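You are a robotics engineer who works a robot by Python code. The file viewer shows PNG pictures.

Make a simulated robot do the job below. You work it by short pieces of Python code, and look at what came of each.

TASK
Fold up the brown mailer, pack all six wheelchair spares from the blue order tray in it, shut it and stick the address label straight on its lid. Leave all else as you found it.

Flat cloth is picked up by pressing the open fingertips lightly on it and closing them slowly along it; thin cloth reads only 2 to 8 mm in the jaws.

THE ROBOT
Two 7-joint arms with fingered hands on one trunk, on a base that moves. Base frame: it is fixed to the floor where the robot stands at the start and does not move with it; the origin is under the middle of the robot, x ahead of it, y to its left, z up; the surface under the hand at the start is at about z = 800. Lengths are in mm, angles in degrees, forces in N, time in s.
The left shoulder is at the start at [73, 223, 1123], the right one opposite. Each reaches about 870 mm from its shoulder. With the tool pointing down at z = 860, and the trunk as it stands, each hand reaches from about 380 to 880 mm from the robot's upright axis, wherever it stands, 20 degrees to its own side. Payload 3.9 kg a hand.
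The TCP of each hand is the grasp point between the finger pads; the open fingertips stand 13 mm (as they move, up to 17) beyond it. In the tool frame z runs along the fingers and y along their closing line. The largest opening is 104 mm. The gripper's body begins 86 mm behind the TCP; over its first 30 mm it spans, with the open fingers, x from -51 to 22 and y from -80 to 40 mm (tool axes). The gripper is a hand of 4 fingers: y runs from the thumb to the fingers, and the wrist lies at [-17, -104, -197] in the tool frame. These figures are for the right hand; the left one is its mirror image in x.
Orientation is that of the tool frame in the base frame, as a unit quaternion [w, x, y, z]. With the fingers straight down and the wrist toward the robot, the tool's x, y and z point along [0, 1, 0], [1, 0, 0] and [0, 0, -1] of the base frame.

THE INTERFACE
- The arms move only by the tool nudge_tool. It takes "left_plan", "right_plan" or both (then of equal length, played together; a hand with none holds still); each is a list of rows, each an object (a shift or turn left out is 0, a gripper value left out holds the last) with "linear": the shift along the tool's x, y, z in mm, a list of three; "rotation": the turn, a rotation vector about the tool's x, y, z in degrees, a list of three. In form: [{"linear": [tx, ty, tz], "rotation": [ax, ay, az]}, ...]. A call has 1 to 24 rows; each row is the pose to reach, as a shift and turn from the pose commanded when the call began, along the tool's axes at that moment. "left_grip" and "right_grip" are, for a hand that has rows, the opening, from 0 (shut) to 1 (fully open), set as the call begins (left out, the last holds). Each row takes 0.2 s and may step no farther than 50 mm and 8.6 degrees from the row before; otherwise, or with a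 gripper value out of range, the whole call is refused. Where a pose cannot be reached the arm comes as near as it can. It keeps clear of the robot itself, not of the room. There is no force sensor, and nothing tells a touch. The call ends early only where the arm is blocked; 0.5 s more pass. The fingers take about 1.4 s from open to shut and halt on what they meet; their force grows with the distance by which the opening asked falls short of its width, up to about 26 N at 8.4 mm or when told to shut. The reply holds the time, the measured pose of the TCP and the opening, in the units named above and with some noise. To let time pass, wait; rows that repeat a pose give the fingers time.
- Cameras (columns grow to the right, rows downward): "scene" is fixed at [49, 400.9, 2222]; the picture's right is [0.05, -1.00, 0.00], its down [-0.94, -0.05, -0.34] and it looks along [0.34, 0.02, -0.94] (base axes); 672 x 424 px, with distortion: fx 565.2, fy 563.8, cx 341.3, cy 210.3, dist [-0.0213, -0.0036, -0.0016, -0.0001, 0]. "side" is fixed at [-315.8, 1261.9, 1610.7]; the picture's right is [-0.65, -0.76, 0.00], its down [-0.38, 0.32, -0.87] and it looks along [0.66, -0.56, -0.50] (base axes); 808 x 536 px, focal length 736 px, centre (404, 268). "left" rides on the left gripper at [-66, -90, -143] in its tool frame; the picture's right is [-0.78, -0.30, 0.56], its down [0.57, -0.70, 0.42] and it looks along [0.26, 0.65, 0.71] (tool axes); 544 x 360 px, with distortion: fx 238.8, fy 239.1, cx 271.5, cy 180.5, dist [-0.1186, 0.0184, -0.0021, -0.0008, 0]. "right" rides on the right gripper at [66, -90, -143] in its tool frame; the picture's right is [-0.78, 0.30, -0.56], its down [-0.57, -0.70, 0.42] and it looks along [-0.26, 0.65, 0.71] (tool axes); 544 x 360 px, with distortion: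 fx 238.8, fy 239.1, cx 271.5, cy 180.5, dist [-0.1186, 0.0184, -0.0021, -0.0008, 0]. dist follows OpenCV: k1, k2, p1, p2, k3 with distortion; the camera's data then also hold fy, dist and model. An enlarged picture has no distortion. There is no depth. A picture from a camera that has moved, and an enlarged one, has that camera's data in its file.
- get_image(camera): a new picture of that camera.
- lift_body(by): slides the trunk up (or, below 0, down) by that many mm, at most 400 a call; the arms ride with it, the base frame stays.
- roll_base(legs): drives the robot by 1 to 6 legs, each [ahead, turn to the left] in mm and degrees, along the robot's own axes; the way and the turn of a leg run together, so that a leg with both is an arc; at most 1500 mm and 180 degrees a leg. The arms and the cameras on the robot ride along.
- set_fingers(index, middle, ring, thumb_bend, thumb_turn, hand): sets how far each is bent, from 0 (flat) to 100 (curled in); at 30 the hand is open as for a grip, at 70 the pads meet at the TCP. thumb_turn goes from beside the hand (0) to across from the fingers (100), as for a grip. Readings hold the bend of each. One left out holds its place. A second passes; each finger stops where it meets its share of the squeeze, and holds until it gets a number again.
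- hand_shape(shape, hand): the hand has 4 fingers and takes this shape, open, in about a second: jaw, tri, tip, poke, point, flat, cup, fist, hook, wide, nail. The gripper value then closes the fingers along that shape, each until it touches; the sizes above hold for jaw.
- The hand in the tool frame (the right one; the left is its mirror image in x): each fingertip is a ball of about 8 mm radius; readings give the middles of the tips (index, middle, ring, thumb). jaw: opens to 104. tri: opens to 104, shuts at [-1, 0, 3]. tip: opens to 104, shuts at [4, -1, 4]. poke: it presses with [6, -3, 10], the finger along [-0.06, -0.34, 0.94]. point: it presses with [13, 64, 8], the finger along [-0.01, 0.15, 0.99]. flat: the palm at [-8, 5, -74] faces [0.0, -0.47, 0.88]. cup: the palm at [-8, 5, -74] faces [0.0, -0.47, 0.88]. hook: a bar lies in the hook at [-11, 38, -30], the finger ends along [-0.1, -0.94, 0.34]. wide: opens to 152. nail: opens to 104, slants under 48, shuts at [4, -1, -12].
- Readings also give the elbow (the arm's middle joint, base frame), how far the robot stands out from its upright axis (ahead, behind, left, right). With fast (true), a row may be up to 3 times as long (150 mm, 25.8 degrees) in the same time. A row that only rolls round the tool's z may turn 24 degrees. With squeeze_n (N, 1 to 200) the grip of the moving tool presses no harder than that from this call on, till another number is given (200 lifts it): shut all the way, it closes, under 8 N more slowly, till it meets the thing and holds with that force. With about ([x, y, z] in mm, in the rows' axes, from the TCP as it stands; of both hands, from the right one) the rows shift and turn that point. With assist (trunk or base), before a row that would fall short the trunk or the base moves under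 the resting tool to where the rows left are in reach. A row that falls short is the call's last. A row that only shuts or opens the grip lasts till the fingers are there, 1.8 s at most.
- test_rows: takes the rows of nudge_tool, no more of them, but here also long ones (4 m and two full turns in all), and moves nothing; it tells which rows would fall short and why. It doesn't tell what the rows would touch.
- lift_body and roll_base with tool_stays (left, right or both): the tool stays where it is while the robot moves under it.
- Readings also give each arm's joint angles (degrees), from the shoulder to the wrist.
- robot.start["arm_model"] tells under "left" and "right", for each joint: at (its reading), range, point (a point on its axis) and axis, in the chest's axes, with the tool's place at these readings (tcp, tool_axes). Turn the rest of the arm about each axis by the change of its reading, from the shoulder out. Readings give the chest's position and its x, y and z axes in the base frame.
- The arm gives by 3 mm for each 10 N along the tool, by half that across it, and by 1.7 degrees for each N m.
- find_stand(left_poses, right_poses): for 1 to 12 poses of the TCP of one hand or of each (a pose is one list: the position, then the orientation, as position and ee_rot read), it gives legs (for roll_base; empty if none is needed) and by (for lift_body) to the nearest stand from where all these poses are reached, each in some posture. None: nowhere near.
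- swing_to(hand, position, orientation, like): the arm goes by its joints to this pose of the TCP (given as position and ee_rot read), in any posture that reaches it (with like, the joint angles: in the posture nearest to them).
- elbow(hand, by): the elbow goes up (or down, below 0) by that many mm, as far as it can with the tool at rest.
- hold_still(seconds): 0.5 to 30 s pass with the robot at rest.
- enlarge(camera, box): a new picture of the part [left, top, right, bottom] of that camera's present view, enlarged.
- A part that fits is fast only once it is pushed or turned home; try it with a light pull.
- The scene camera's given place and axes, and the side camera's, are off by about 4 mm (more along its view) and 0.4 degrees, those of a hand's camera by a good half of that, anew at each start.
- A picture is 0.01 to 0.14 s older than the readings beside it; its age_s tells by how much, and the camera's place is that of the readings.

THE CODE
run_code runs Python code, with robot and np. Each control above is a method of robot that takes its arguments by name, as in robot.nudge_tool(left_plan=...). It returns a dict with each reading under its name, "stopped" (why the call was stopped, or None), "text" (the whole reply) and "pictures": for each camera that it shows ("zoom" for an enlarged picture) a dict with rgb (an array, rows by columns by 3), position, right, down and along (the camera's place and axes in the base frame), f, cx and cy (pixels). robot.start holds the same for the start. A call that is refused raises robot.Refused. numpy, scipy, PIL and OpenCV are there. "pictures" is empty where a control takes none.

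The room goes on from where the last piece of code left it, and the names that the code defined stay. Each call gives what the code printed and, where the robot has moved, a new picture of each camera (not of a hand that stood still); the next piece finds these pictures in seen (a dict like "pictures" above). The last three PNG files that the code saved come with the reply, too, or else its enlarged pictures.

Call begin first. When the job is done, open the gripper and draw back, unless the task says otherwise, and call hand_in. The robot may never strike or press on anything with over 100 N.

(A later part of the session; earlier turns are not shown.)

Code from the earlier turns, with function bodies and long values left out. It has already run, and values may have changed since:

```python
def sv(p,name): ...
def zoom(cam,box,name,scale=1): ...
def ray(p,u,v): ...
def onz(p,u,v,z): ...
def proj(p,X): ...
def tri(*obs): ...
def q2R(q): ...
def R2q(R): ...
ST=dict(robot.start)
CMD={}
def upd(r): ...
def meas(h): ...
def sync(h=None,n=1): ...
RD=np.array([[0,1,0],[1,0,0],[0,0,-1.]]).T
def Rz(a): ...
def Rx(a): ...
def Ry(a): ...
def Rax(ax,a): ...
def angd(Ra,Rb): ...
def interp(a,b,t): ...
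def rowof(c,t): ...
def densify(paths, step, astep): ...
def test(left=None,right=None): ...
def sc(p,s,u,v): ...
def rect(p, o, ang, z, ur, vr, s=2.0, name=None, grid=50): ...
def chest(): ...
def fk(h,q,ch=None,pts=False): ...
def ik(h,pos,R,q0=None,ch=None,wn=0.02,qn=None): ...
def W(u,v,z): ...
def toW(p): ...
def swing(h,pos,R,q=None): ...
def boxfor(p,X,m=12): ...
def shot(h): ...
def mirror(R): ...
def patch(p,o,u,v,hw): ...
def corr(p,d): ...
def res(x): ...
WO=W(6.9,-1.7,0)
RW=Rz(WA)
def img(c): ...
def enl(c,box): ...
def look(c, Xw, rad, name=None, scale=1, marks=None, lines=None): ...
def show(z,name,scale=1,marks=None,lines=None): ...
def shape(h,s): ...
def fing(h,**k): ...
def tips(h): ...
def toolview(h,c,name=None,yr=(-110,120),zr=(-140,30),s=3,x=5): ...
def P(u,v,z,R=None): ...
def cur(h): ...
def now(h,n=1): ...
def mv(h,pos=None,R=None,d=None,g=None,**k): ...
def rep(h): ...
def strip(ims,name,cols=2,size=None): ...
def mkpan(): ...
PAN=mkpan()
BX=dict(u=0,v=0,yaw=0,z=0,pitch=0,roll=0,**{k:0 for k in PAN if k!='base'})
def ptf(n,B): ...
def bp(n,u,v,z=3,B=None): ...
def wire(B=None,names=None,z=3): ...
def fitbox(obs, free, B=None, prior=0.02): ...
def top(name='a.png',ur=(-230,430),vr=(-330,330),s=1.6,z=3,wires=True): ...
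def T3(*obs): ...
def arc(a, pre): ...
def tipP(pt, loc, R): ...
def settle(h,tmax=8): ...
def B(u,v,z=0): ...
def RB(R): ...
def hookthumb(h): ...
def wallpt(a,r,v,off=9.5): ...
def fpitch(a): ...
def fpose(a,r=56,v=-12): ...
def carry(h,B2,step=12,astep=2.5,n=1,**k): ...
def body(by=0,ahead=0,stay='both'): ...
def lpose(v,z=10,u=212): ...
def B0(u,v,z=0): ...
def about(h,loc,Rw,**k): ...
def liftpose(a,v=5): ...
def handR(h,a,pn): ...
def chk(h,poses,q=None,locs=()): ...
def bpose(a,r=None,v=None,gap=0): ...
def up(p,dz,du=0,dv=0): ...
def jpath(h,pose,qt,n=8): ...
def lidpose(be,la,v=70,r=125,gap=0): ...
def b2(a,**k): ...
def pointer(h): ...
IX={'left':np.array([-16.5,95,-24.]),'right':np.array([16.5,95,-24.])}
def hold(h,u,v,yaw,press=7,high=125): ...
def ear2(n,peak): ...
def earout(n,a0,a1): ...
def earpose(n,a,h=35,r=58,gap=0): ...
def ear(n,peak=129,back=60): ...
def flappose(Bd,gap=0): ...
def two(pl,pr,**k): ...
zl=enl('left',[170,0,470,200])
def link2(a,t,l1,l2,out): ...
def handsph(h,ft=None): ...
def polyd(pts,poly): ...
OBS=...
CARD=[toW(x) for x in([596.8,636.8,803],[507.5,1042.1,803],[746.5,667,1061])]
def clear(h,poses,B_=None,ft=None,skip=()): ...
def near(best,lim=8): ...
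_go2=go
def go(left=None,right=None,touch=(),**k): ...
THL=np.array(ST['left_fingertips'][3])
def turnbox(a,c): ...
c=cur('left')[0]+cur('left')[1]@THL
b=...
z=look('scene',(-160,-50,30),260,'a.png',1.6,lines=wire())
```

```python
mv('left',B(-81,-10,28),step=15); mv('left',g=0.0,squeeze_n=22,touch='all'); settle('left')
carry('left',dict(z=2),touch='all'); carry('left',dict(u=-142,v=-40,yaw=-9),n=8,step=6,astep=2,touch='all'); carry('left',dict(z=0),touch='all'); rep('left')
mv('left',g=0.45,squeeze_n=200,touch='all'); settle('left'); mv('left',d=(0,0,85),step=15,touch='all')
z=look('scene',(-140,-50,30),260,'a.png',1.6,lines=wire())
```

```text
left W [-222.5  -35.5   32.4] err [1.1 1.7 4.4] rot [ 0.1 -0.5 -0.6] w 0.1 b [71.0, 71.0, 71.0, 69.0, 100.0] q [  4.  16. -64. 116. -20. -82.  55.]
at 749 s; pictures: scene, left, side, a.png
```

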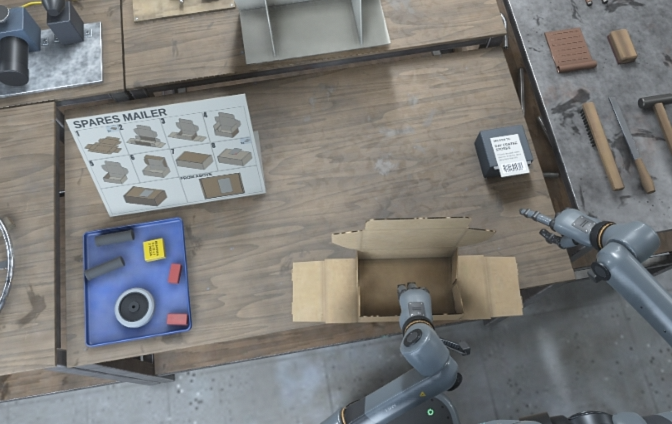

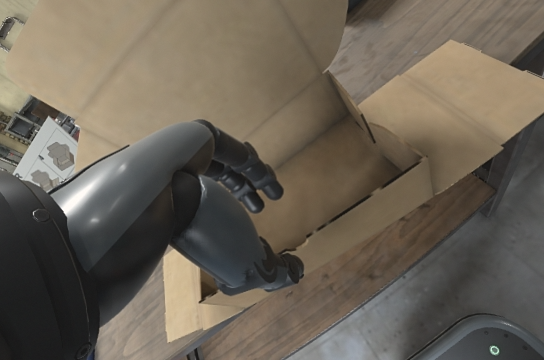

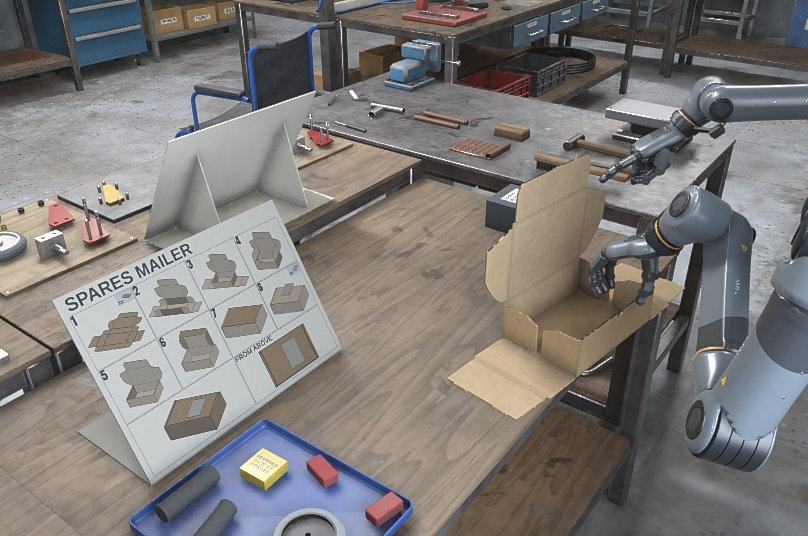

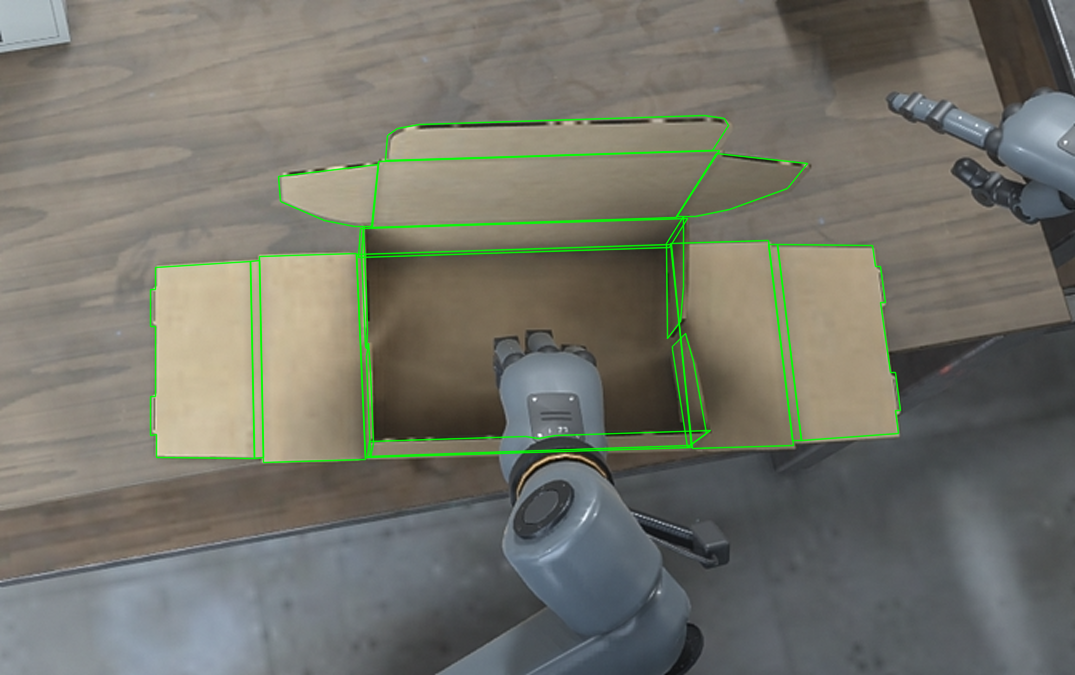

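```python
mv('left',B(-3,47,125),RB(Rz(-88)@Ry(-1)@RD),g=0.7); settle('left')
def hold(h,u,v,yaw,press=7,high=125):
    R=RB(Rz(yaw)@Ry(-1)@RD); zc=3+8+np.mean([ST[h+'_fingertips'][i][2] for i in(0,1,3)])
    mv(h,B(u,v,high),R); mv(h,B(u,v,zc+10)); mv(h,B(u,v,zc-press),step=6,touch=('base','table')); rep(h)
hold('left',-3,47,-88,press=8)
def sidestate(n,S,T): return dict(BX,**{'S'+n:S,'t'+n:T/2,'I'+n:T/2})
def sidepose(n,S,T,gap=0,r=None,u=None):
    s=1 if n=='L' else -1; h='left' if s>0 else 'right'; b=sidestate(n,S,T)
    r=np.interp(S,[0,20,60],[198,215,268]) if r is None else r
    u=np.interp(S,[0,20,70],[-58,-55,-25]) if u is None else u
    pt=bp(('S' if r<205 else 'I')+n,u,s*r,-8-gap,b)
    pit=np.interp(S+T,[0,60,125,175],[-24,-10,8,40]); yw=np.interp(S+T,[0,60,175],[45,50,70])
    return tipP(pt,IX[h],RB(Rz(-s*yw)@Ry(pit)@RD))
SEQ=[(0,0),(5,0),(10,0),(20,0),(30,1),(40,4),(50,8),(60,13),(70,19),(80,26),(87,34),(90,45),(90,55),(90,65),(90,75),(90,85),(90,95),(90,105),(90,115),(90,125)]
for S,T in SEQ[::2]+SEQ[-1:]: print(S,T,near(clear('right',[sidepose('R',S,T)],sidestate('R',S,T)),6))
chk('right',[sidepose('R',0,0,u=-105,gap=8)]+[sidepose('R',*a) for a in SEQ[::4]+SEQ[-1:]],locs=[IX['right']])
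```

```text
left W [-136.5    5.3   14. ] err [ 1.2 -1.6  7.3] rot [ 0.2 -0.5 -0.5] w 72.3 b [42.0, 42.0, 42.0, 42.0, 99.0] q [ 29.  28. -44. 100.  68. -72. -49.]
0 0 {'tR': (-10.3, 'index', 0), 'SR': (-8.4, 'index', 0), 'IR': (-6.0, 'ring', 0)}
10 0 {'IR': (-9.1, 'index', 0), 'tR': (-5.3, 'index', 0), 'SR': (-1.3, 'indextip', 0)}
30 1 {'IR': (-9.3, 'index', 0)}
50 8 {'IR': (-1.0, 'indextip', 0)}
70 19 {'IR': (-0.4, 'indextip', 0)}
87 34 {'IR': (0.4, 'indextip', 0)}
90 55 {'IR': (0.7, 'indextip', 0)}
90 75 {'IR': (1.0, 'indextip', 0)}
90 95 {'IR': (1.3, 'indextip', 0)}
90 115 {'IR': (1.6, 'indextip', 0)}
90 125 {'IR': (1.6, 'indextip', 0)}
[-51.  31.   3. 119. 101. -35. -87.] e0/0 wr [-461. -394.   61.] el [-746. -351.  265.] cam [-482. -307.   17.] [array([-277., -219.,  -16.])]
[-44.  34.   2. 118.  96. -33. -78.] e0/0 wr [-415. -402.   69.] el [-716. -371.  250.] cam [-435. -314.   25.] [array([-230., -226.,   -8.])]
[-48.  42.   9. 129.  84. -37. -57.] e0/0 wr [-392. -425.  152.] el [-719. -403.  284.] cam [-421. -342.  105.] [array([-225., -249.,   45.])]
[-63.  94.  29. 141.  82. -23. -12.] e4/2 wr [-303. -376.  301.] el [-579. -506.  479.] cam [-359. -301.  251.] [array([-193., -199.,  138.])]
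[-59. 130.  42. 138.  87. -37.  12.] e0/0 wr [-223. -240.  358.] el [-423. -449.  560.] cam [-294. -198.  303.] [array([-180., -118.,  126.])]
[-63. 144.  51. 131.  96. -49.  10.] e15/6 wr [-190. -180.  363.] el [-369. -402.  570.] cam [-252. -133.  299.] [array([-177., -100.,   89.])]
[-63. 144.  46. 132.  90. -42.  13.] e24/8 wr [-200. -195.  339.] el [-369. -404.  568.] cam [-252. -137.  269.] [array([-177., -104.,   59.])]
at 755 s; pictures: scene, left, side
```

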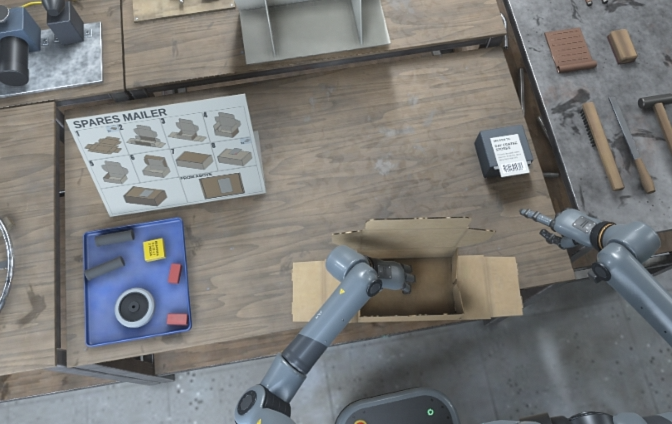

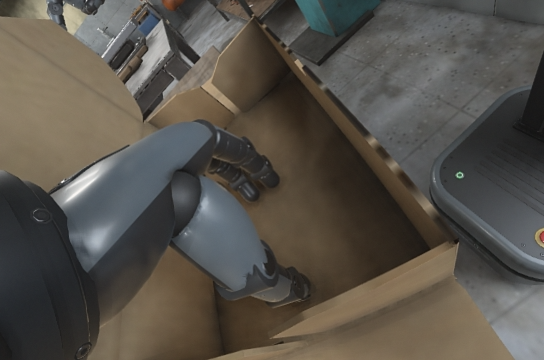

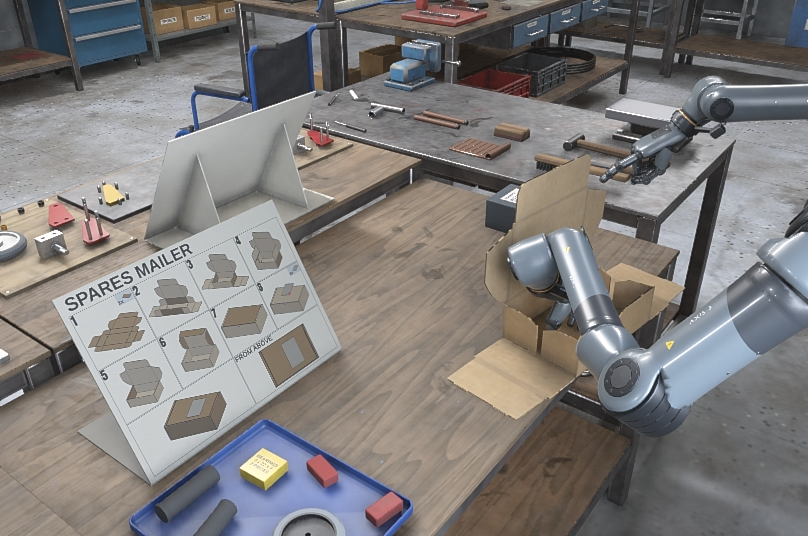

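```python
def sidepose(n,S,T,gap=0,r=None,u=None):
    s=1 if n=='L' else -1; h='left' if s>0 else 'right'; b=sidestate(n,S,T)
    r=np.interp(S,[0,25,60],[196,212,268]) if r is None else r
    u=np.interp(S,[0,25,70],[-66,-60,-25]) if u is None else u
    gap=gap+np.interp(S,[0,30,55],[11,8,0])
    pt=bp(('S' if r<205 else 'I')+n,u,s*r,-8-gap,b)
    pit=np.interp(S+T,[0,60,125,175],[-8,0,10,40]); yw=np.interp(S+T,[0,60,175],[40,55,72])
    return tipP(pt,IX[h],RB(Rz(-s*yw)@Ry(pit)@RD))
for S,T in SEQ[:7]: print(S,T,near(clear('right',[sidepose('R',S,T)],sidestate('R',S,T)),6))
st0=sidepose('R',0,0,u=-102,gap=4)
print(near(clear('right',[st0]),10),near(clear('right',[sidepose('R',0,0,gap=4)]),10))
path=[up(st0,200,0,-60),up(st0,60),st0]+[sidepose('R',*a) for a in SEQ]
print(test(right=path)['text'].split('\n')[0])
q=np.array(ST['right_joint angles']); print(q)
for p,R in path[:3]+path[3::4]+path[-1:]:
    q,e,a=ik('right',p,R,q,wn=0.1,qn=np.array([20,60,-40,120,70,-70,0.])); print(q.round(),round(e),toW(fk('right',q,pts=True)[2][3]).round())
```

```text
0 0 {'tR': (-8.0, 'index', 0), 'IR': (-6.7, 'index', 0), 'SR': (-5.7, 'index', 0)}
5 0 {'IR': (-8.6, 'index', 0), 'tR': (-7.4, 'index', 0), 'SR': (-2.1, 'index', 0)}
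10 0 {'IR': (-9.3, 'index', 0), 'tR': (-2.9, 'index', 0), 'SR': (-0.3, 'index', 0)}
20 0 {'IR': (-9.8, 'index', 0), 'tR': (0.9, 'index', 0)}
30 1 {'IR': (-9.0, 'index', 0)}
40 4 {'IR': (-9.2, 'index', 0)}
50 8 {'IR': (-2.7, 'index', 0)}
{} {'tR': (-8.9, 'index', 0), 'IR': (-7.2, 'index', 0), 'SR': (-6.1, 'index', 0)}
right hand would fall short: row 1, 2, 19, 20, 21, 22, 23 (row 1: joint 1, 4 at its end (1 is at the shoulder); short by 91.0 mm and 4.0 degrees; another posture of the arm reaches the last pose; with assist the robot looks for a place from which the rows are in reach)
[-24.4  84.1  14.9 123.3  84.6 -49.3  -5.8]
[-63.  44.  41. 141. 105. -56. -47.] 25 [-761. -403.  354.]
[-61.  45.  -2. 141.  46. -28. -24.] 0 [-760. -394.  334.]
[-54.  46. -11. 130.  42. -20. -23.] 0 [-737. -404.  311.]
[-48.  47. -11. 128.  43. -24. -20.] 0 [-714. -414.  293.]
[-48.  50.   5. 135.  62. -41. -32.] 0 [-706. -429.  307.]
[-26.  52.  12. 141.  70. -75. -23.] 5 [-614. -452.  268.]
[ 14.  75. -27. 141.  71. -78.   3.] 0 [-457. -493.  352.]
[ 37.  61. -47. 130.  68. -99.   7.] 0 [-366. -442.  325.]
[ 34.  60. -50. 129.  64. -96.   5.] 0 [-374. -441.  314.]
at 755 s; pictures: scene, side
```

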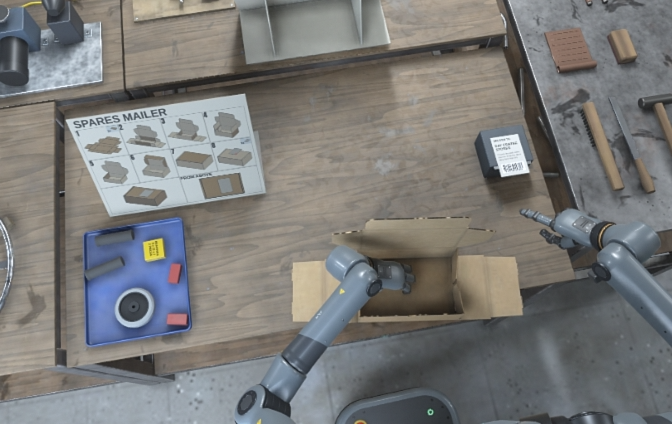

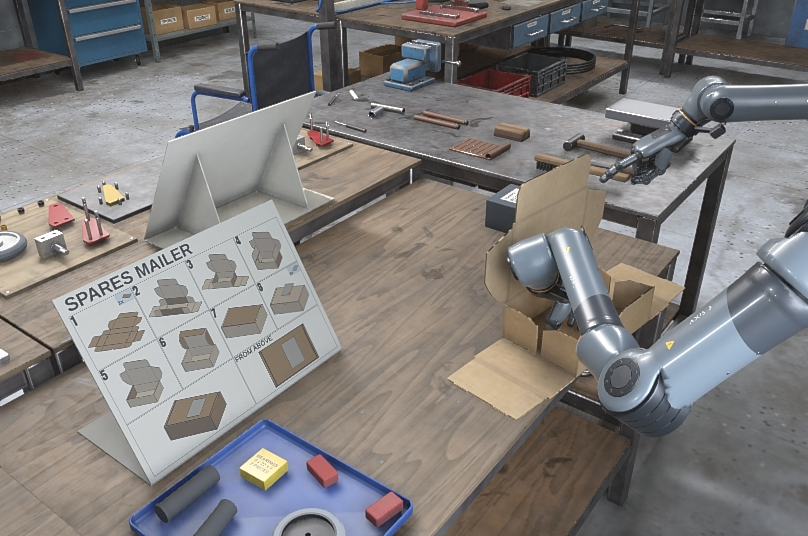

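```python
import inspect
_src_fix=True
def handsph(h,ft=None):
    m=np.array([1 if h=='right' else -1,1,1.]); ft=np.array(ft if ft is not None else ST[h+'_fingertips'])*m; S=[]
    for x in(-35,-12,9):
        for t in np.linspace(0,1,5): S.append(('palm',[x,-50+75*t,-119+39*t],15))
    S+=[('wrist',[-17,-65,-137],36),('wrist',[-17,-88,-172],42),('wrist',[-17,-104,-197],55),('cam',[66,-90,-143],19),('cam',[38,-84,-148],13)]
    for i,(nm,a,l1,l2) in enumerate((('index',[10,31,-78.],43.5,41.5),('middle',[-11,33,-80.],49,45),('ring',[-32,29,-80.],46,43))):
        a=np.array(a); t=ft[i]; d=t-a; c=np.linalg.norm(d); p=link2(a,t,l1,np.interp(c,[45,80],[l2-4,l2]),np.array([0,d[2],-d[1]]))
        for u in np.linspace(0,1,4): S.append((nm,a+(p-a)*u,10-u*0.5))
        for u in np.linspace(0,1,4)[1:]: S.append((nm+('tip' if u==1 else ''),p+(t-p)*u,8 if u==1 else 8.5))
    a=np.array([5,-28,-92.]); t=ft[3]; d=t-a; p=link2(a,t,45,np.interp(np.linalg.norm(d),[70,98],[48,54]),np.array([0,-d[2],d[1]]))
    for u in np.linspace(0,1,4): S.append(('thumb',a+(p-a)*u,14-3*u))
    for u in np.linspace(0,1,5)[1:]: S.append(('thumb'+('tip' if u==1 else ''),p+(t-p)*u,8 if u==1 else 10))
    return [s[0] for s in S],np.array([s[1] for s in S],float)*m,np.array([s[2] for s in S],float)
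r=upd(robot.lift_body(by=90,tool_stays='both')); sync('right'); rep('left')
def sidepose(n,S,T,gap=0,r=None,u=None):
    s=1 if n=='L' else -1; h='left' if s>0 else 'right'; b=sidestate(n,S,T)
    r=268 if r is None else r
    u=np.interp(S,[0,15,50],[-55,-55,-22]) if u is None else u
    gap=gap+np.interp(S+T,[0,35],[13,0])
    pt=bp('I'+n,u,s*r,-8-gap,b)
    pit=np.interp(S+T,[0,60,125,175],[-10,-4,10,38]); yw=np.interp(S+T,[0,60,175],[70,75,75])
    return tipP(pt,IX[h],RB(Rz(-s*yw)@Ry(pit)@RD))
SEQ=[(0,0),(5,2),(10,4),(15,6),(20,8),(30,12),(40,16),(50,20),(60,24),(70,28),(80,33),(87,38),(90,47),(90,56),(90,65),(90,75),(90,85),(90,95),(90,105),(90,115),(90,125)]
for S,T in SEQ[::2]: print(S,T,near(clear('right',[sidepose('R',S,T)],sidestate('R',S,T)),6))
st0=sidepose('R',0,0,r=315,gap=3)
print(near(clear('right',[st0]),15))
path=[up(st0,150,0,-20),up(st0,50),st0]+[sidepose('R',*a) for a in SEQ]
print(test(right=path)['text'].split('\n')[0])
q=np.array(ST['right_joint angles']); print(q)
for p,R in path[:3]+path[3::4]:
    q,e,a=ik('right',p,R,q); pts=fk('right',q,pts=True)[2]; print(q.round(),round(e),toW(pts[3]).round(),toW(pts[5]).round())
```

```text
left W [-136.2    5.9   15.4] err [ 1.4 -1.   8.7] rot [ 0.2 -0.6 -0.5] w 75.5 b [42.0, 42.0, 42.0, 40.0, 99.0] q [ 27.  23. -48.  86.  66. -64. -59.]
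0 0 {'IR': (-7.5, 'index', 0)}
10 4 {'IR': (-7.1, 'index', 0)}
20 8 {'IR': (-6.0, 'index', 0)}
40 16 {'IR': (-1.0, 'indextip', 0)}
60 24 {'IR': (-0.4, 'indextip', 0)}
80 33 {'IR': (0.2, 'indextip', 0)}
90 47 {'IR': (0.6, 'indextip', 0)}
90 65 {'IR': (0.9, 'indextip', 0)}
90 85 {'IR': (1.1, 'indextip', 0)}
90 105 {'IR': (1.5, 'indextip', 0)}
90 125 {'IR': (1.6, 'indextip', 0)}
{}
every row is in reach
[-16.5  80.2  -4.9 118.4  74.9 -40.4  -6.3]
[-33.  55.  18. 101. 107. -68. -84.] 0 [-637. -460.  381.] [-326. -577.  261.]
[-23.  47.   6.  88. 101. -65. -93.] 0 [-609. -436.  334.] [-326. -557.  161.]
[ -17.   43.    2.   77.  100.  -65. -100.] 0 [-584. -422.  311.] [-326. -557.  111.]
[-20.  42.  -0.  86.  96. -60. -93.] 0 [-598. -414.  308.] [-319. -510.  114.]
[-25.  48.   3. 101.  93. -61. -81.] 0 [-616. -438.  339.] [-301. -502.  193.]
[-20.  54.   0. 122.  78. -66. -51.] 0 [-588. -457.  354.] [-242. -410.  307.]
[ -2.  50. -20. 129.  54. -82. -23.] 0 [-512. -437.  322.] [-205. -267.  354.]
[  17.   42.  -38.  121.   44. -103.  -11.] 0 [-424. -394.  308.] [-164. -163.  358.]
[ 15.  41. -41. 117.  41. -97. -12.] 0 [-432. -391.  303.] [-165. -165.  318.]
at 757 s; pictures: scene, side
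```

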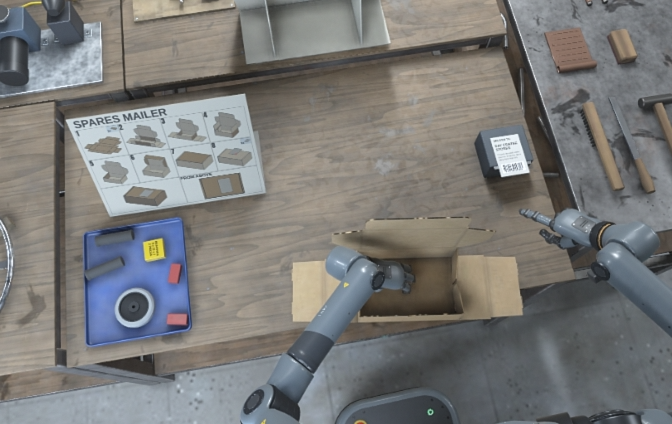

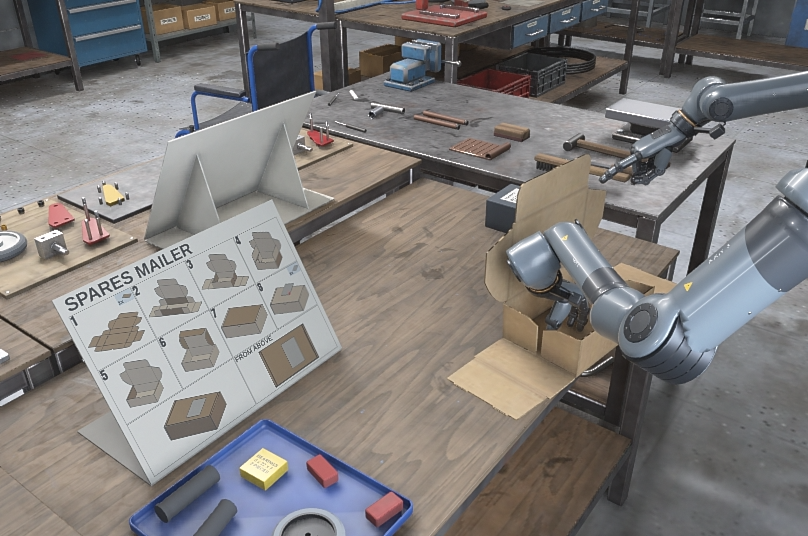

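```python
st0=sidepose('R',0,0,r=318,gap=10)
go(right=[up(st0,160,0,-20),up(st0,50),st0,sidepose('R',0,0,gap=10)],quiet=True); rep('right')
go(right=[sidepose('R',*a) for a in SEQ[:9]],step=14,quiet=True,touch=('IR','tR','SR')); rep('right'); rep('left')
BX.update(sidestate('R',60,24))
z1=look('left',B(0,-150,60),130,'a.png',1.6,lines=wire(names=['SR','tR','IR']))
go(right=[sidepose('R',*a) for a in SEQ[9:13]],step=14,quiet=True,touch=('IR','tR','SR')); rep('right'); rep('left')
BX.update(sidestate('R',90,47))
z1=look('right',B(0,-120,80),110,'b.png',1.6,lines=wire(names=['SR','tR','IR']))
z1=look('scene',B(0,-120,80),130,'c.png',1.4,lines=wire(names=['SR','tR','IR','base']))
```

```text
Traceback (most recent call last):
  File "code97", line 3, in <module>
    go(right=[up(st0,160,0,-20),up(st0,50),st0,sidepose('R',0,0,gap=10)],quiet=True); rep('right')
    ~~^^^^^^^^^^^^^^^^^^^^^^^^^^^^^^^^^^^^^^^^^^^^^^^^^^^^^^^^^^^^^^^^^^^^^^^^^^^^^^
  File "code90", line 54, in go
    if bad: raise RuntimeError('%s would touch %s of %d'%(h,bad,len(d)))
            ^^^^^^^^^^^^^^^^^^^^^^^^^^^^^^^^^^^^^^^^^^^^^^^^^^^^^^^^^^^^
RuntimeError: right would touch {'IR': (-2.5, 'index', 50)} of 51
at 757 s; pictures: none, as the robot has not moved
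```

```python
go(right=[up(st0,160,0,-20),up(st0,50),st0],quiet=True); go(right=sidepose('R',0,0,gap=10),step=14,quiet=True,touch=('IR',)); rep('right')
go(right=[sidepose('R',*a) for a in SEQ[:9]],step=14,quiet=True,touch=('IR','tR','SR')); rep('right'); rep('left')
BX.update(sidestate('R',60,24))
z1=look('left',B(0,-150,60),130,'a.png',1.6,lines=wire(names=['SR','tR','IR']))
go(right=[sidepose('R',*a) for a in SEQ[9:13]],step=14,quiet=True,touch=('IR','tR','SR')); rep('right'); rep('left')
BX.update(sidestate('R',90,47))
z1=look('right',B(0,-120,80),110,'b.png',1.6,lines=wire(names=['SR','tR','IR']))
z1=look('scene',B(0,-120,80),130,'c.png',1.4,lines=wire(names=['SR','tR','IR','base']))
```

```text
right W [-268.4 -381.6  -70. ] err [-1.2  0.6  1.1] rot [-0.  -0.  -0.1] w 50.5 b [0.0, 100.0, 100.0, 100.0, 88.0] q [-18.  47.  -7.  83. 103. -54. -96.]
right W [-214.  -310.6  106.9] err [ 2.1  0.8 -1.9] rot [-0.2  0.2  0. ] w 49.6 b [1.0, 100.0, 100.0, 100.0, 88.0] q [-19.  69.  -7. 121.  87. -53. -50.]
left W [-136.1    6.    15. ] err [ 1.5 -0.8  8.3] rot [ 0.2 -0.5 -0.4] w 72.3 b [42.0, 42.0, 42.0, 43.0, 99.0] q [ 27.  23. -48.  86.  66. -64. -59.]
right W [-202.4 -220.1  136.9] err [0.  0.7 1. ] rot [0.1 0.1 0.1] w 49.1 b [1.0, 100.0, 100.0, 100.0, 88.0] q [  4.  64. -29. 130.  61. -70. -17.]
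left W [-136.3    5.6   15. ] err [ 1.3 -1.3  8.3] rot [ 0.5 -0.5 -0.5] w 74.1 b [42.0, 42.0, 42.0, 42.0, 99.0] q [ 27.  23. -48.  86.  66. -64. -59.]
at 768 s; pictures: scene, right, side, a.png, b.png, c.png
```

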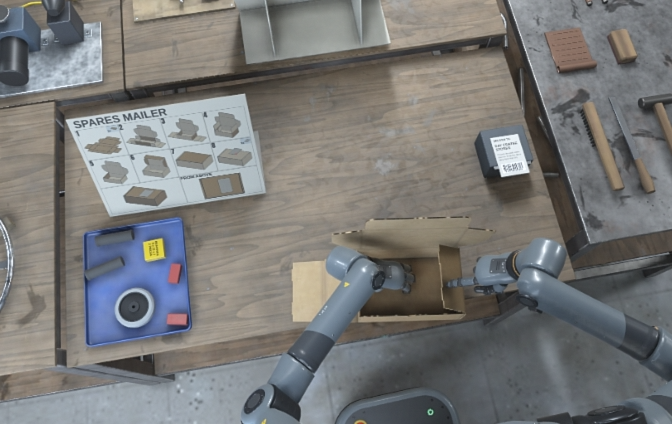

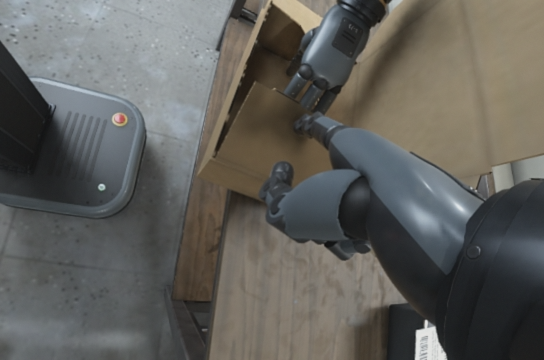

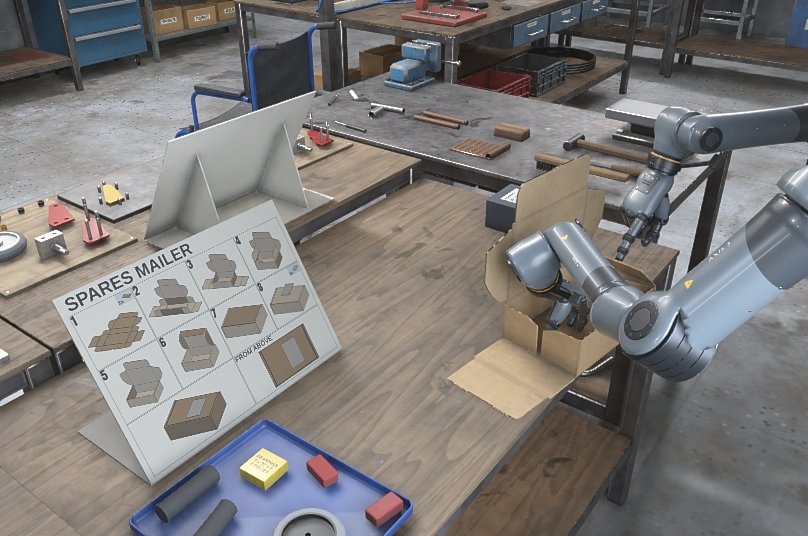

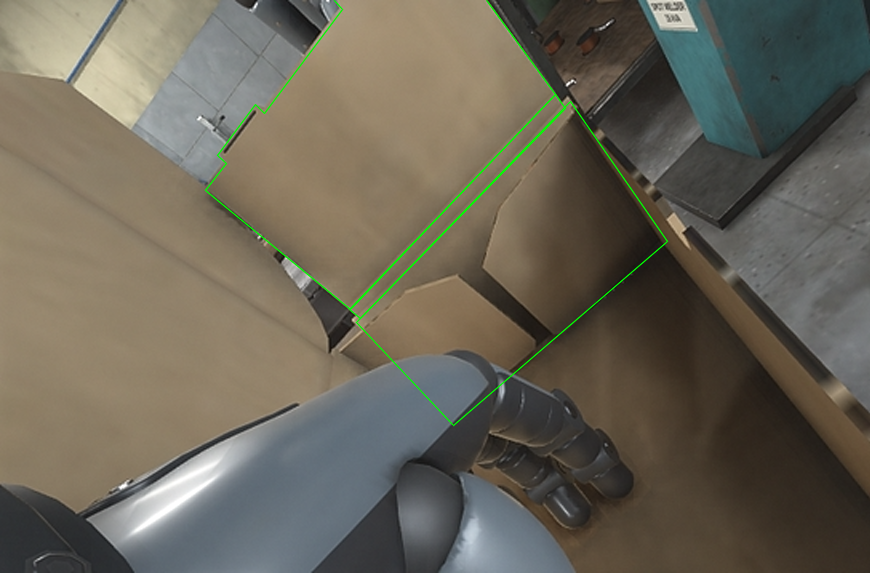

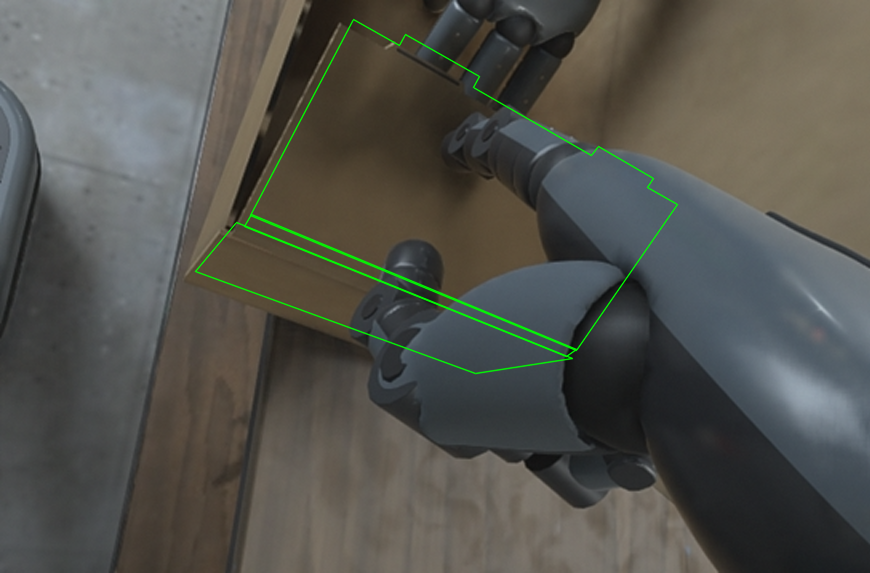

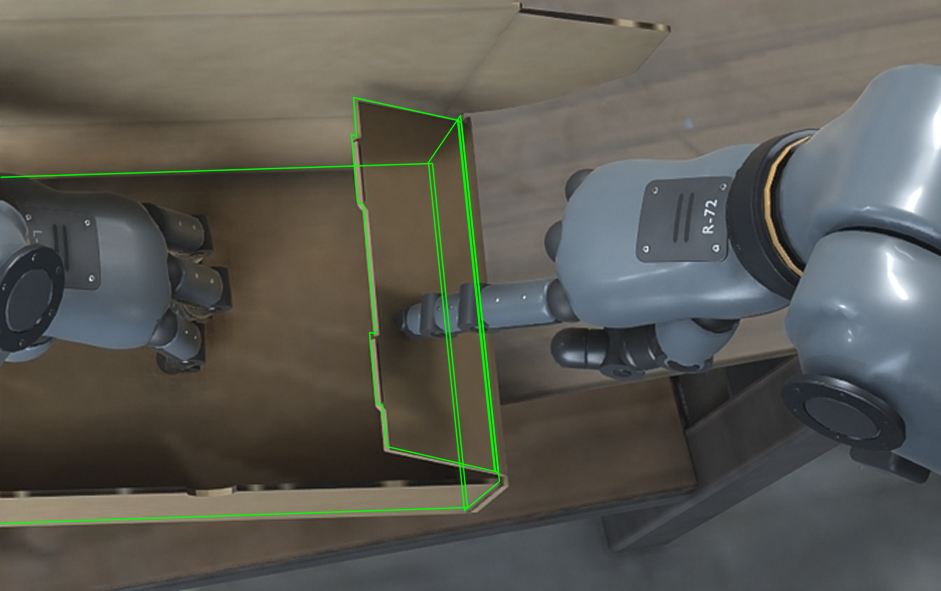

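```python
TR=('IR','tR','SR')
go(right=[sidepose('R',*a) for a in SEQ[13:18]],step=14,quiet=True,touch=TR); rep('right')
BX.update(sidestate('R',90,95))
z1=look('left',B(0,-100,60),100,'a.png',1.6,lines=wire(names=['SR','tR','IR']))
go(right=[sidepose('R',*a) for a in SEQ[18:]],step=14,quiet=True,touch=TR); rep('right'); rep('left'); print(ST['right_fingertips'][0])
BX.update(sidestate('R',90,125))
z1=look('left',B(0,-100,60),100,'b.png',1.6,lines=wire(names=['SR','tR','IR']))
z1=look('scene',B(0,-120,80),130,'c.png',1.4,lines=wire(names=['SR','tR','IR','base']))
```

```text
right W [-195.  -189.5  131.4] err [ 0.2 -0.4  2.5] rot [ 0.1 -0.2 -0.2] w 50.6 b [0.0, 100.0, 100.0, 100.0, 88.0] q [ 24.  52. -48. 122.  52. -94.  -4.]
right W [-195.5 -193.7  100.4] err [ 0.4 -0.4  1.9] rot [-0.1 -0.   0.2] w 50.5 b [0.0, 100.0, 100.0, 100.0, 88.0] q [ 23.  51. -51. 118.  49. -90.  -6.]
left W [-136.3    5.8   15.2] err [ 1.3 -1.1  8.5] rot [ 0.6 -0.6 -0.6] w 75.0 b [42.0, 42.0, 42.0, 41.0, 99.0] q [ 27.  23. -48.  86.  66. -64. -59.]
[16.8, 96.2, -25.6]
at 770 s; pictures: scene, right, side, a.png, b.png, c.png
```

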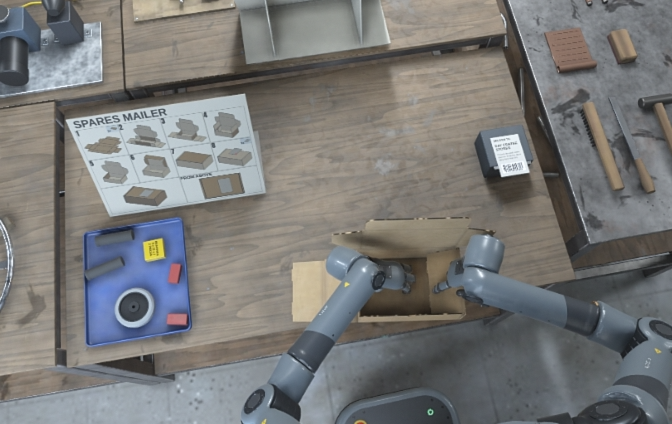

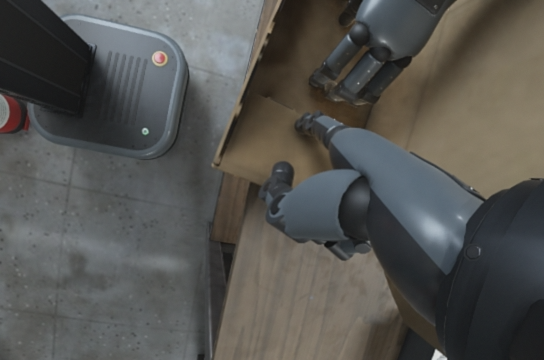

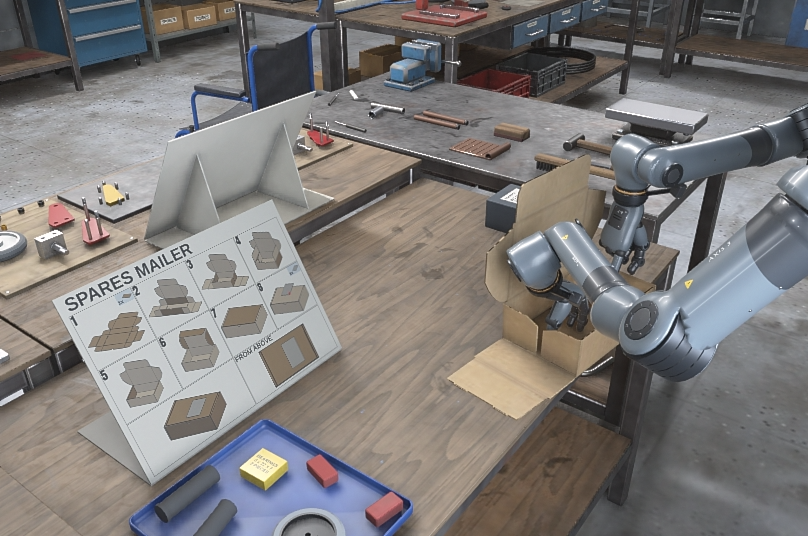

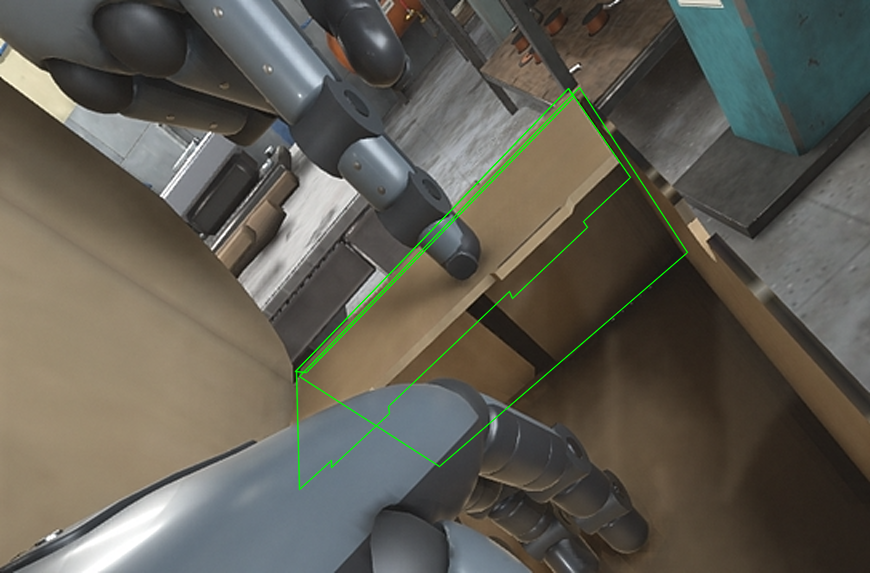

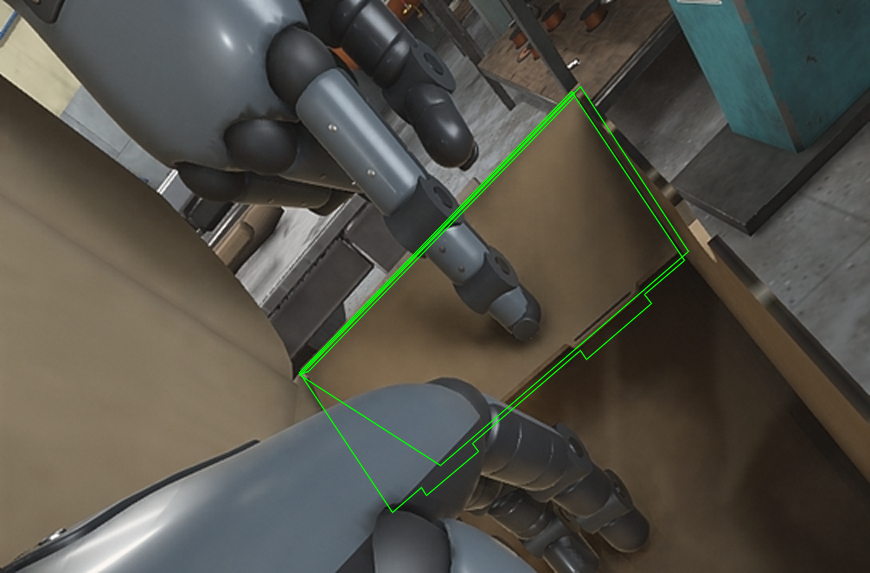

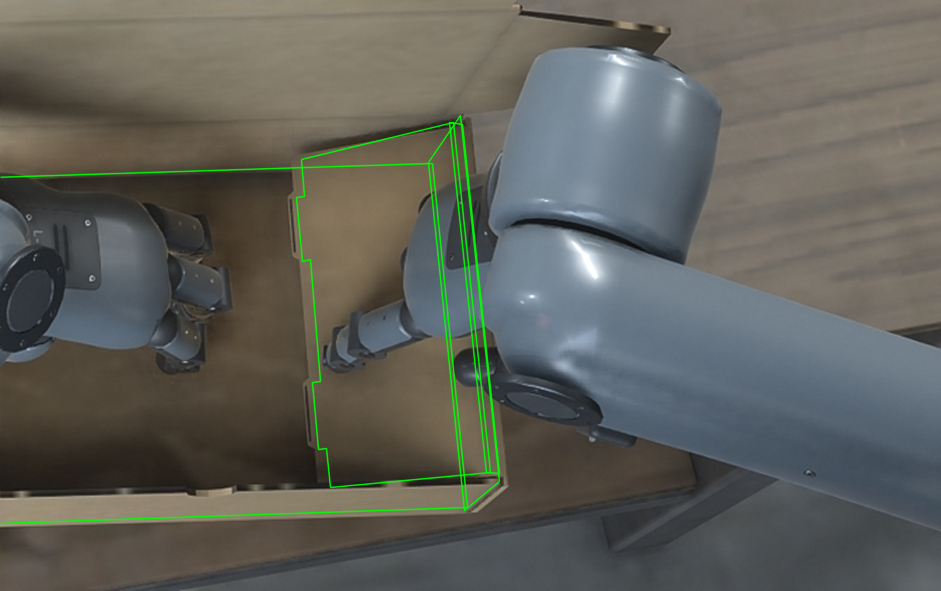

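```python
import inspect
print(BX)
print(SEQ)
rep('left');rep('right')
```

```text
{'u': -142, 'v': -40, 'yaw': -9, 'z': 0, 'pitch': 0, 'roll': 0, 'F': 88.77244725348707, 'B': 88.81499951908818, 'lid': 0.608677415275844, 'T': 0, 'eFL': 90, 'eBL': 90, 'SL': 0, 'tL': 0, 'IL': 0, 'fL': -1.4253379151880425, 'eFR': 93.2197882511732, 'eBR': 95.5329495260251, 'SR': 90, 'tR': 62.5, 'IR': 62.5, 'fR': 0.5988701270503377}
[(0, 0), (5, 2), (10, 4), (15, 6), (20, 8), (30, 12), (40, 16), (50, 20), (60, 24), (70, 28), (80, 33), (87, 38), (90, 47), (90, 56), (90, 65), (90, 75), (90, 85), (90, 95), (90, 105), (90, 115), (90, 125)]
left W [-136.3    5.8   15.2] err [ 1.3 -1.1  8.5] rot [ 0.6 -0.6 -0.6] w 75.0 b [42.0, 42.0, 42.0, 41.0, 99.0] q [ 27.  23. -48.  86.  66. -64. -59.]
right W [-195.5 -193.7  100.4] err [ 0.4 -0.4  1.9] rot [-0.1 -0.   0.2] w 50.5 b [0.0, 100.0, 100.0, 100.0, 88.0] q [ 23.  51. -51. 118.  49. -90.  -6.]
at 770 s; pictures: none, as the robot has not moved
```

```python
z1=look('side',B(0,-100,50),190,'a.png',1,lines=wire(names=['SR','IR','tR']))
z2=look('scene',B(0,-100,50),190,'b.png',1,lines=wire(names=['SR','IR','tR']))
p=img('right'); show(p,'c.png',2)
print(PAN)
```

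```text
{'base': (None, None, None, [(81, 126.5), (-81, 126.5), (-81, -126.5), (81, -126.5)]), 'F': ('base', (-81, 0), (0, 1, 0), [(-81, 125), (-158.5, 125), (-158.5, 11), (-148, 0), (-158.5, -11), (-158.5, -125), (-81, -125)]), 'B': ('base', (81, 0), (0, -1, 0), [(81, 125), (159, 125), (159, -125), (81, -125)]), 'lid': ('B', (160.5, 0), (0, -1, 0), [(160.5, 116.5), (318.5, 116.5), (318.5, -116.5), (160.5, -116.5)]), 'T': ('lid', (318.5, 0), (0, -1, 0), [(318.5, 112), (370, 112), (384, 106), (389.5, 92), (389.5, -92), (384, -106), (370, -112), (318.5, -112)]), 'eFL': ('F', (0, 124), (1, 0, 0), [(-85, 124), (-85, 200), (-88, 202), (-141, 202), (-153, 178), (-157, 124)]), 'eBL': ('B', (0, 124), (1, 0, 0), [(85, 124), (85, 200), (88, 202), (141, 202), (153, 178), (157, 124)]), 'SL': ('base', (0, 126.5), (1, 0, 0), [(82, 126.5), (82, 205), (-82, 205), (-82, 126.5)]), 'tL': ('SL', (0, 205), (1, 0, 0), [(78.5, 205), (78.5, 212), (-78.5, 212), (-78.5, 205)]), 'IL': ('tL', (0, 212), (1, 0, 0), [(78.5, 212), (75.5, 288), (58, 288), (58, 292), (28, 292), (28, 288), (-28, 288), (-28, 292), (-58, 292), (-58, 288), (-75.5, 288), (-78.5, 212)]), 'fL': ('lid', (0, 116), (1, 0, 0), [(163, 116), (164, 130), (180, 153), (228, 185), (287, 185), (311, 116)]), 'eFR': ('F', (0, -124), (-1, 0, 0), [(-85, -124), (-85, -200), (-88, -202), (-141, -202), (-153, -178), (-157, -124)]), 'eBR': ('B', (0, -124), (-1, 0, 0), [(85, -124), (85, -200), (88, -202), (141, -202), (153, -178), (157, -124)]), 'SR': ('base', (0, -126.5), (-1, 0, 0), [(82, -126.5), (82, -205), (-82, -205), (-82, -126.5)]), 'tR': ('SR', (0, -205), (-1, 0, 0), [(78.5, -205), (78.5, -212), (-78.5, -212), (-78.5, -205)]), 'IR': ('tR', (0, -212), (-1, 0, 0), [(78.5, -212), (75.5, -288), (58, -288), (58, -292), (28, -292), (28, -288),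 (-28, -288), (-28, -292), (-58, -292), (-58, -288), (-75.5, -288), (-78.5, -212)]), 'fR': ('lid', (0, -116), (-1, 0, 0), [(163, -116), (164, -130), (180, -153), (228, -185), (287, -185), (311, -116)])}
at 770 s; pictures: a.png, b.png, c.png
```

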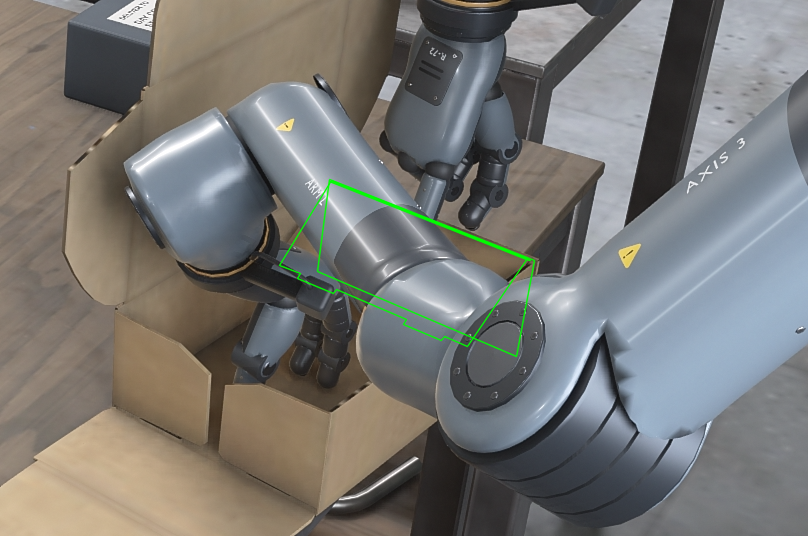

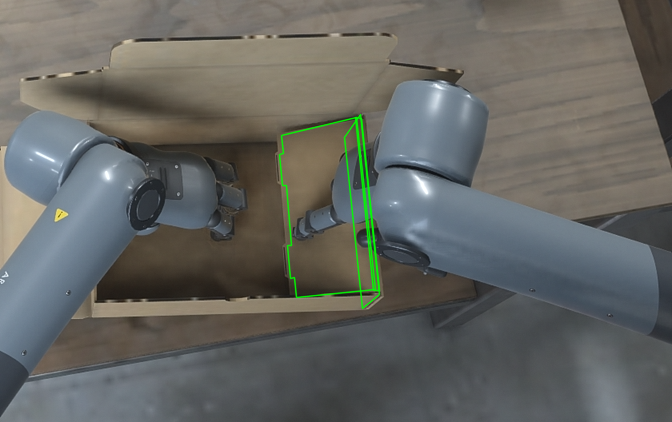

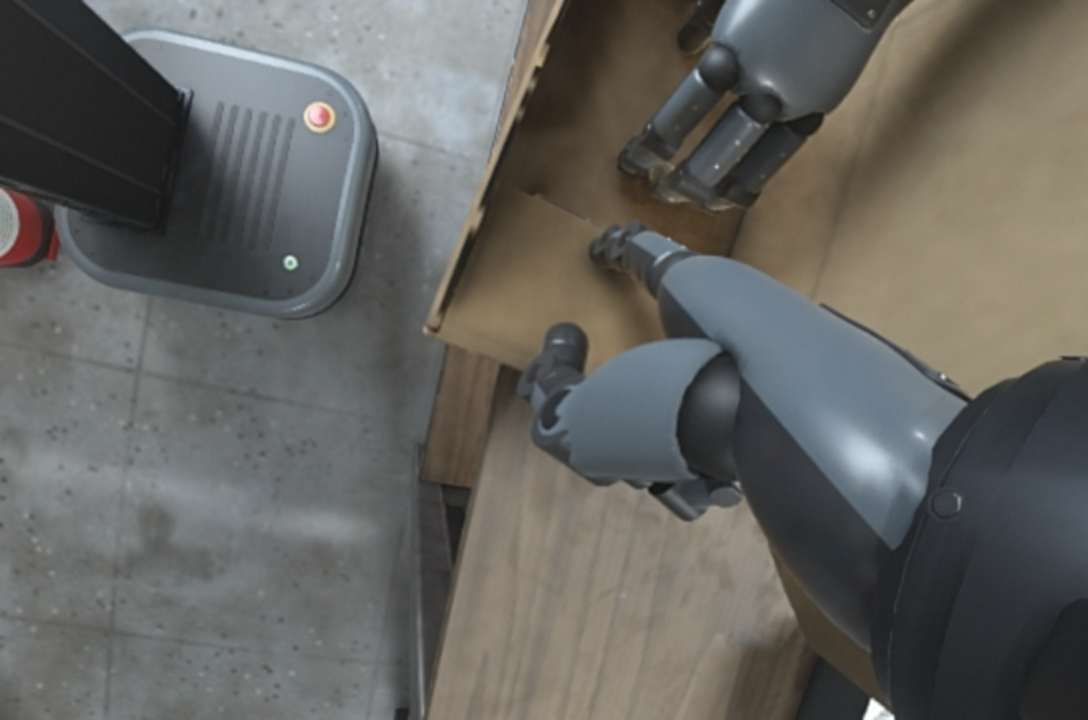

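```python
print(IX); 
for n in ['FL','MID','TH','TB']: print(n,globals()[n])
print(ST['right_fingertips'], ST['left_fingertips'])
print(tips('right'))
print([k for k in ST])
def toB(p):
    R1,t1=ptf('base',BX); return (np.array(p)-t1)@R1
print(toB(tips('right')).round(1)); print(toB(cur('right')[0]))
```

```text
{'left': array([-16.5,  95. , -24. ]), 'right': array([ 16.5,  95. , -24. ])}
FL {'right': array([-11. , 105. , -19.4]), 'left': array([ 11. , 105. , -19.4])}
MID {'left': array([11., 60.,  4.]), 'right': array([-11.,  60.,   4.])}
TH [  0. -60.   1.]
TB [  1.  -22.  -12.3]
[[16.8, 96.2, -25.6], [-10.9, -6.8, -56.1], [-29.2, -10.2, -61.1], [18.9, 30.2, -26.6]] [[-10.9, 44.7, 4.2], [11.0, 44.1, 3.1], [33.8, 43.4, -0.7], [0.3, -45.9, 2.5]]
[[-173.9 -103.2   61.2]
 [-173.8 -171.3  148.8]
 [-156.9 -178.4  154.8]
 [-196.6 -149.3  102.7]]
['stopped', 'text', 't', 'left_position', 'left_ee_rot', 'left_grip_width', 'left_shape', 'left_bend', 'left_fingertips', 'left_joint angles', 'left_elbow', 'right_position', 'right_ee_rot', 'right_grip_width', 'right_shape', 'right_bend', 'right_fingertips', 'right_joint angles', 'right_elbow', 'trunk travel left (down, up)', 'robot x, y, heading', 'stands out', 'chest position', 'chest axes', 'pictures', 'arm_model', "left joints allow a turn about the tool's z of", "right joints allow a turn about the tool's z of", 'left hand out of reach, approached as far as the arm can', 'cut short', 'stopped in row 6 (right hand)']
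[[ -21.6  -67.4   61.2]
 [ -10.8 -134.7  148.8]
 [   7.  -139.   154.8]
 [ -36.8 -116.5  102.7]]
[ -29.3 -159.8   98.5]
at 770 s; pictures: none, as the robot has not moved
```

```python
TR=('IR','tR','SR')
path=[sidepose('R',S,T) for S,T in [(90,115),(90,105),(88,95),(82,85),(75,78),(68,70),(60,62),(55,55)]]+[sidepose('R',52,50,gap=25)]
print(test(right=path)['text'][:300])
go(right=path,step=16,touch='all',quiet=True); rep('right')
BX.update(SR=58,tR=33,IR=33)
z1=look('side',B(0,-100,70),170,'a.png',1,lines=wire(names=['SR','IR','tR']))
z2=look('scene',B(0,-120,70),170,'b.png',1.3,lines=wire(names=['SR','IR','tR']))
p=img('right'); show(p,'c.png',2,lines=wire(names=['SR','IR','tR']))
```

```text
every row is in reach
right fingertips at the last pose, as now bent (base frame): [[360.0, 54.0, 934.0], [369.0, -49.0, 974.0], [387.0, -55.0, 979.0], [347.0, -10.0, 941.0]]
right W [-219.1 -328.4  117.4] err [-0.1 -0.7  0.8] rot [ 0.1 -0.2 -0.2] w 50.3 b [0.0, 100.0, 100.0, 100.0, 88.0] q [-20.  76.  -7. 123.  88. -51. -47.]
at 774 s; pictures: scene, right, side, a.png, b.png, c.png
```

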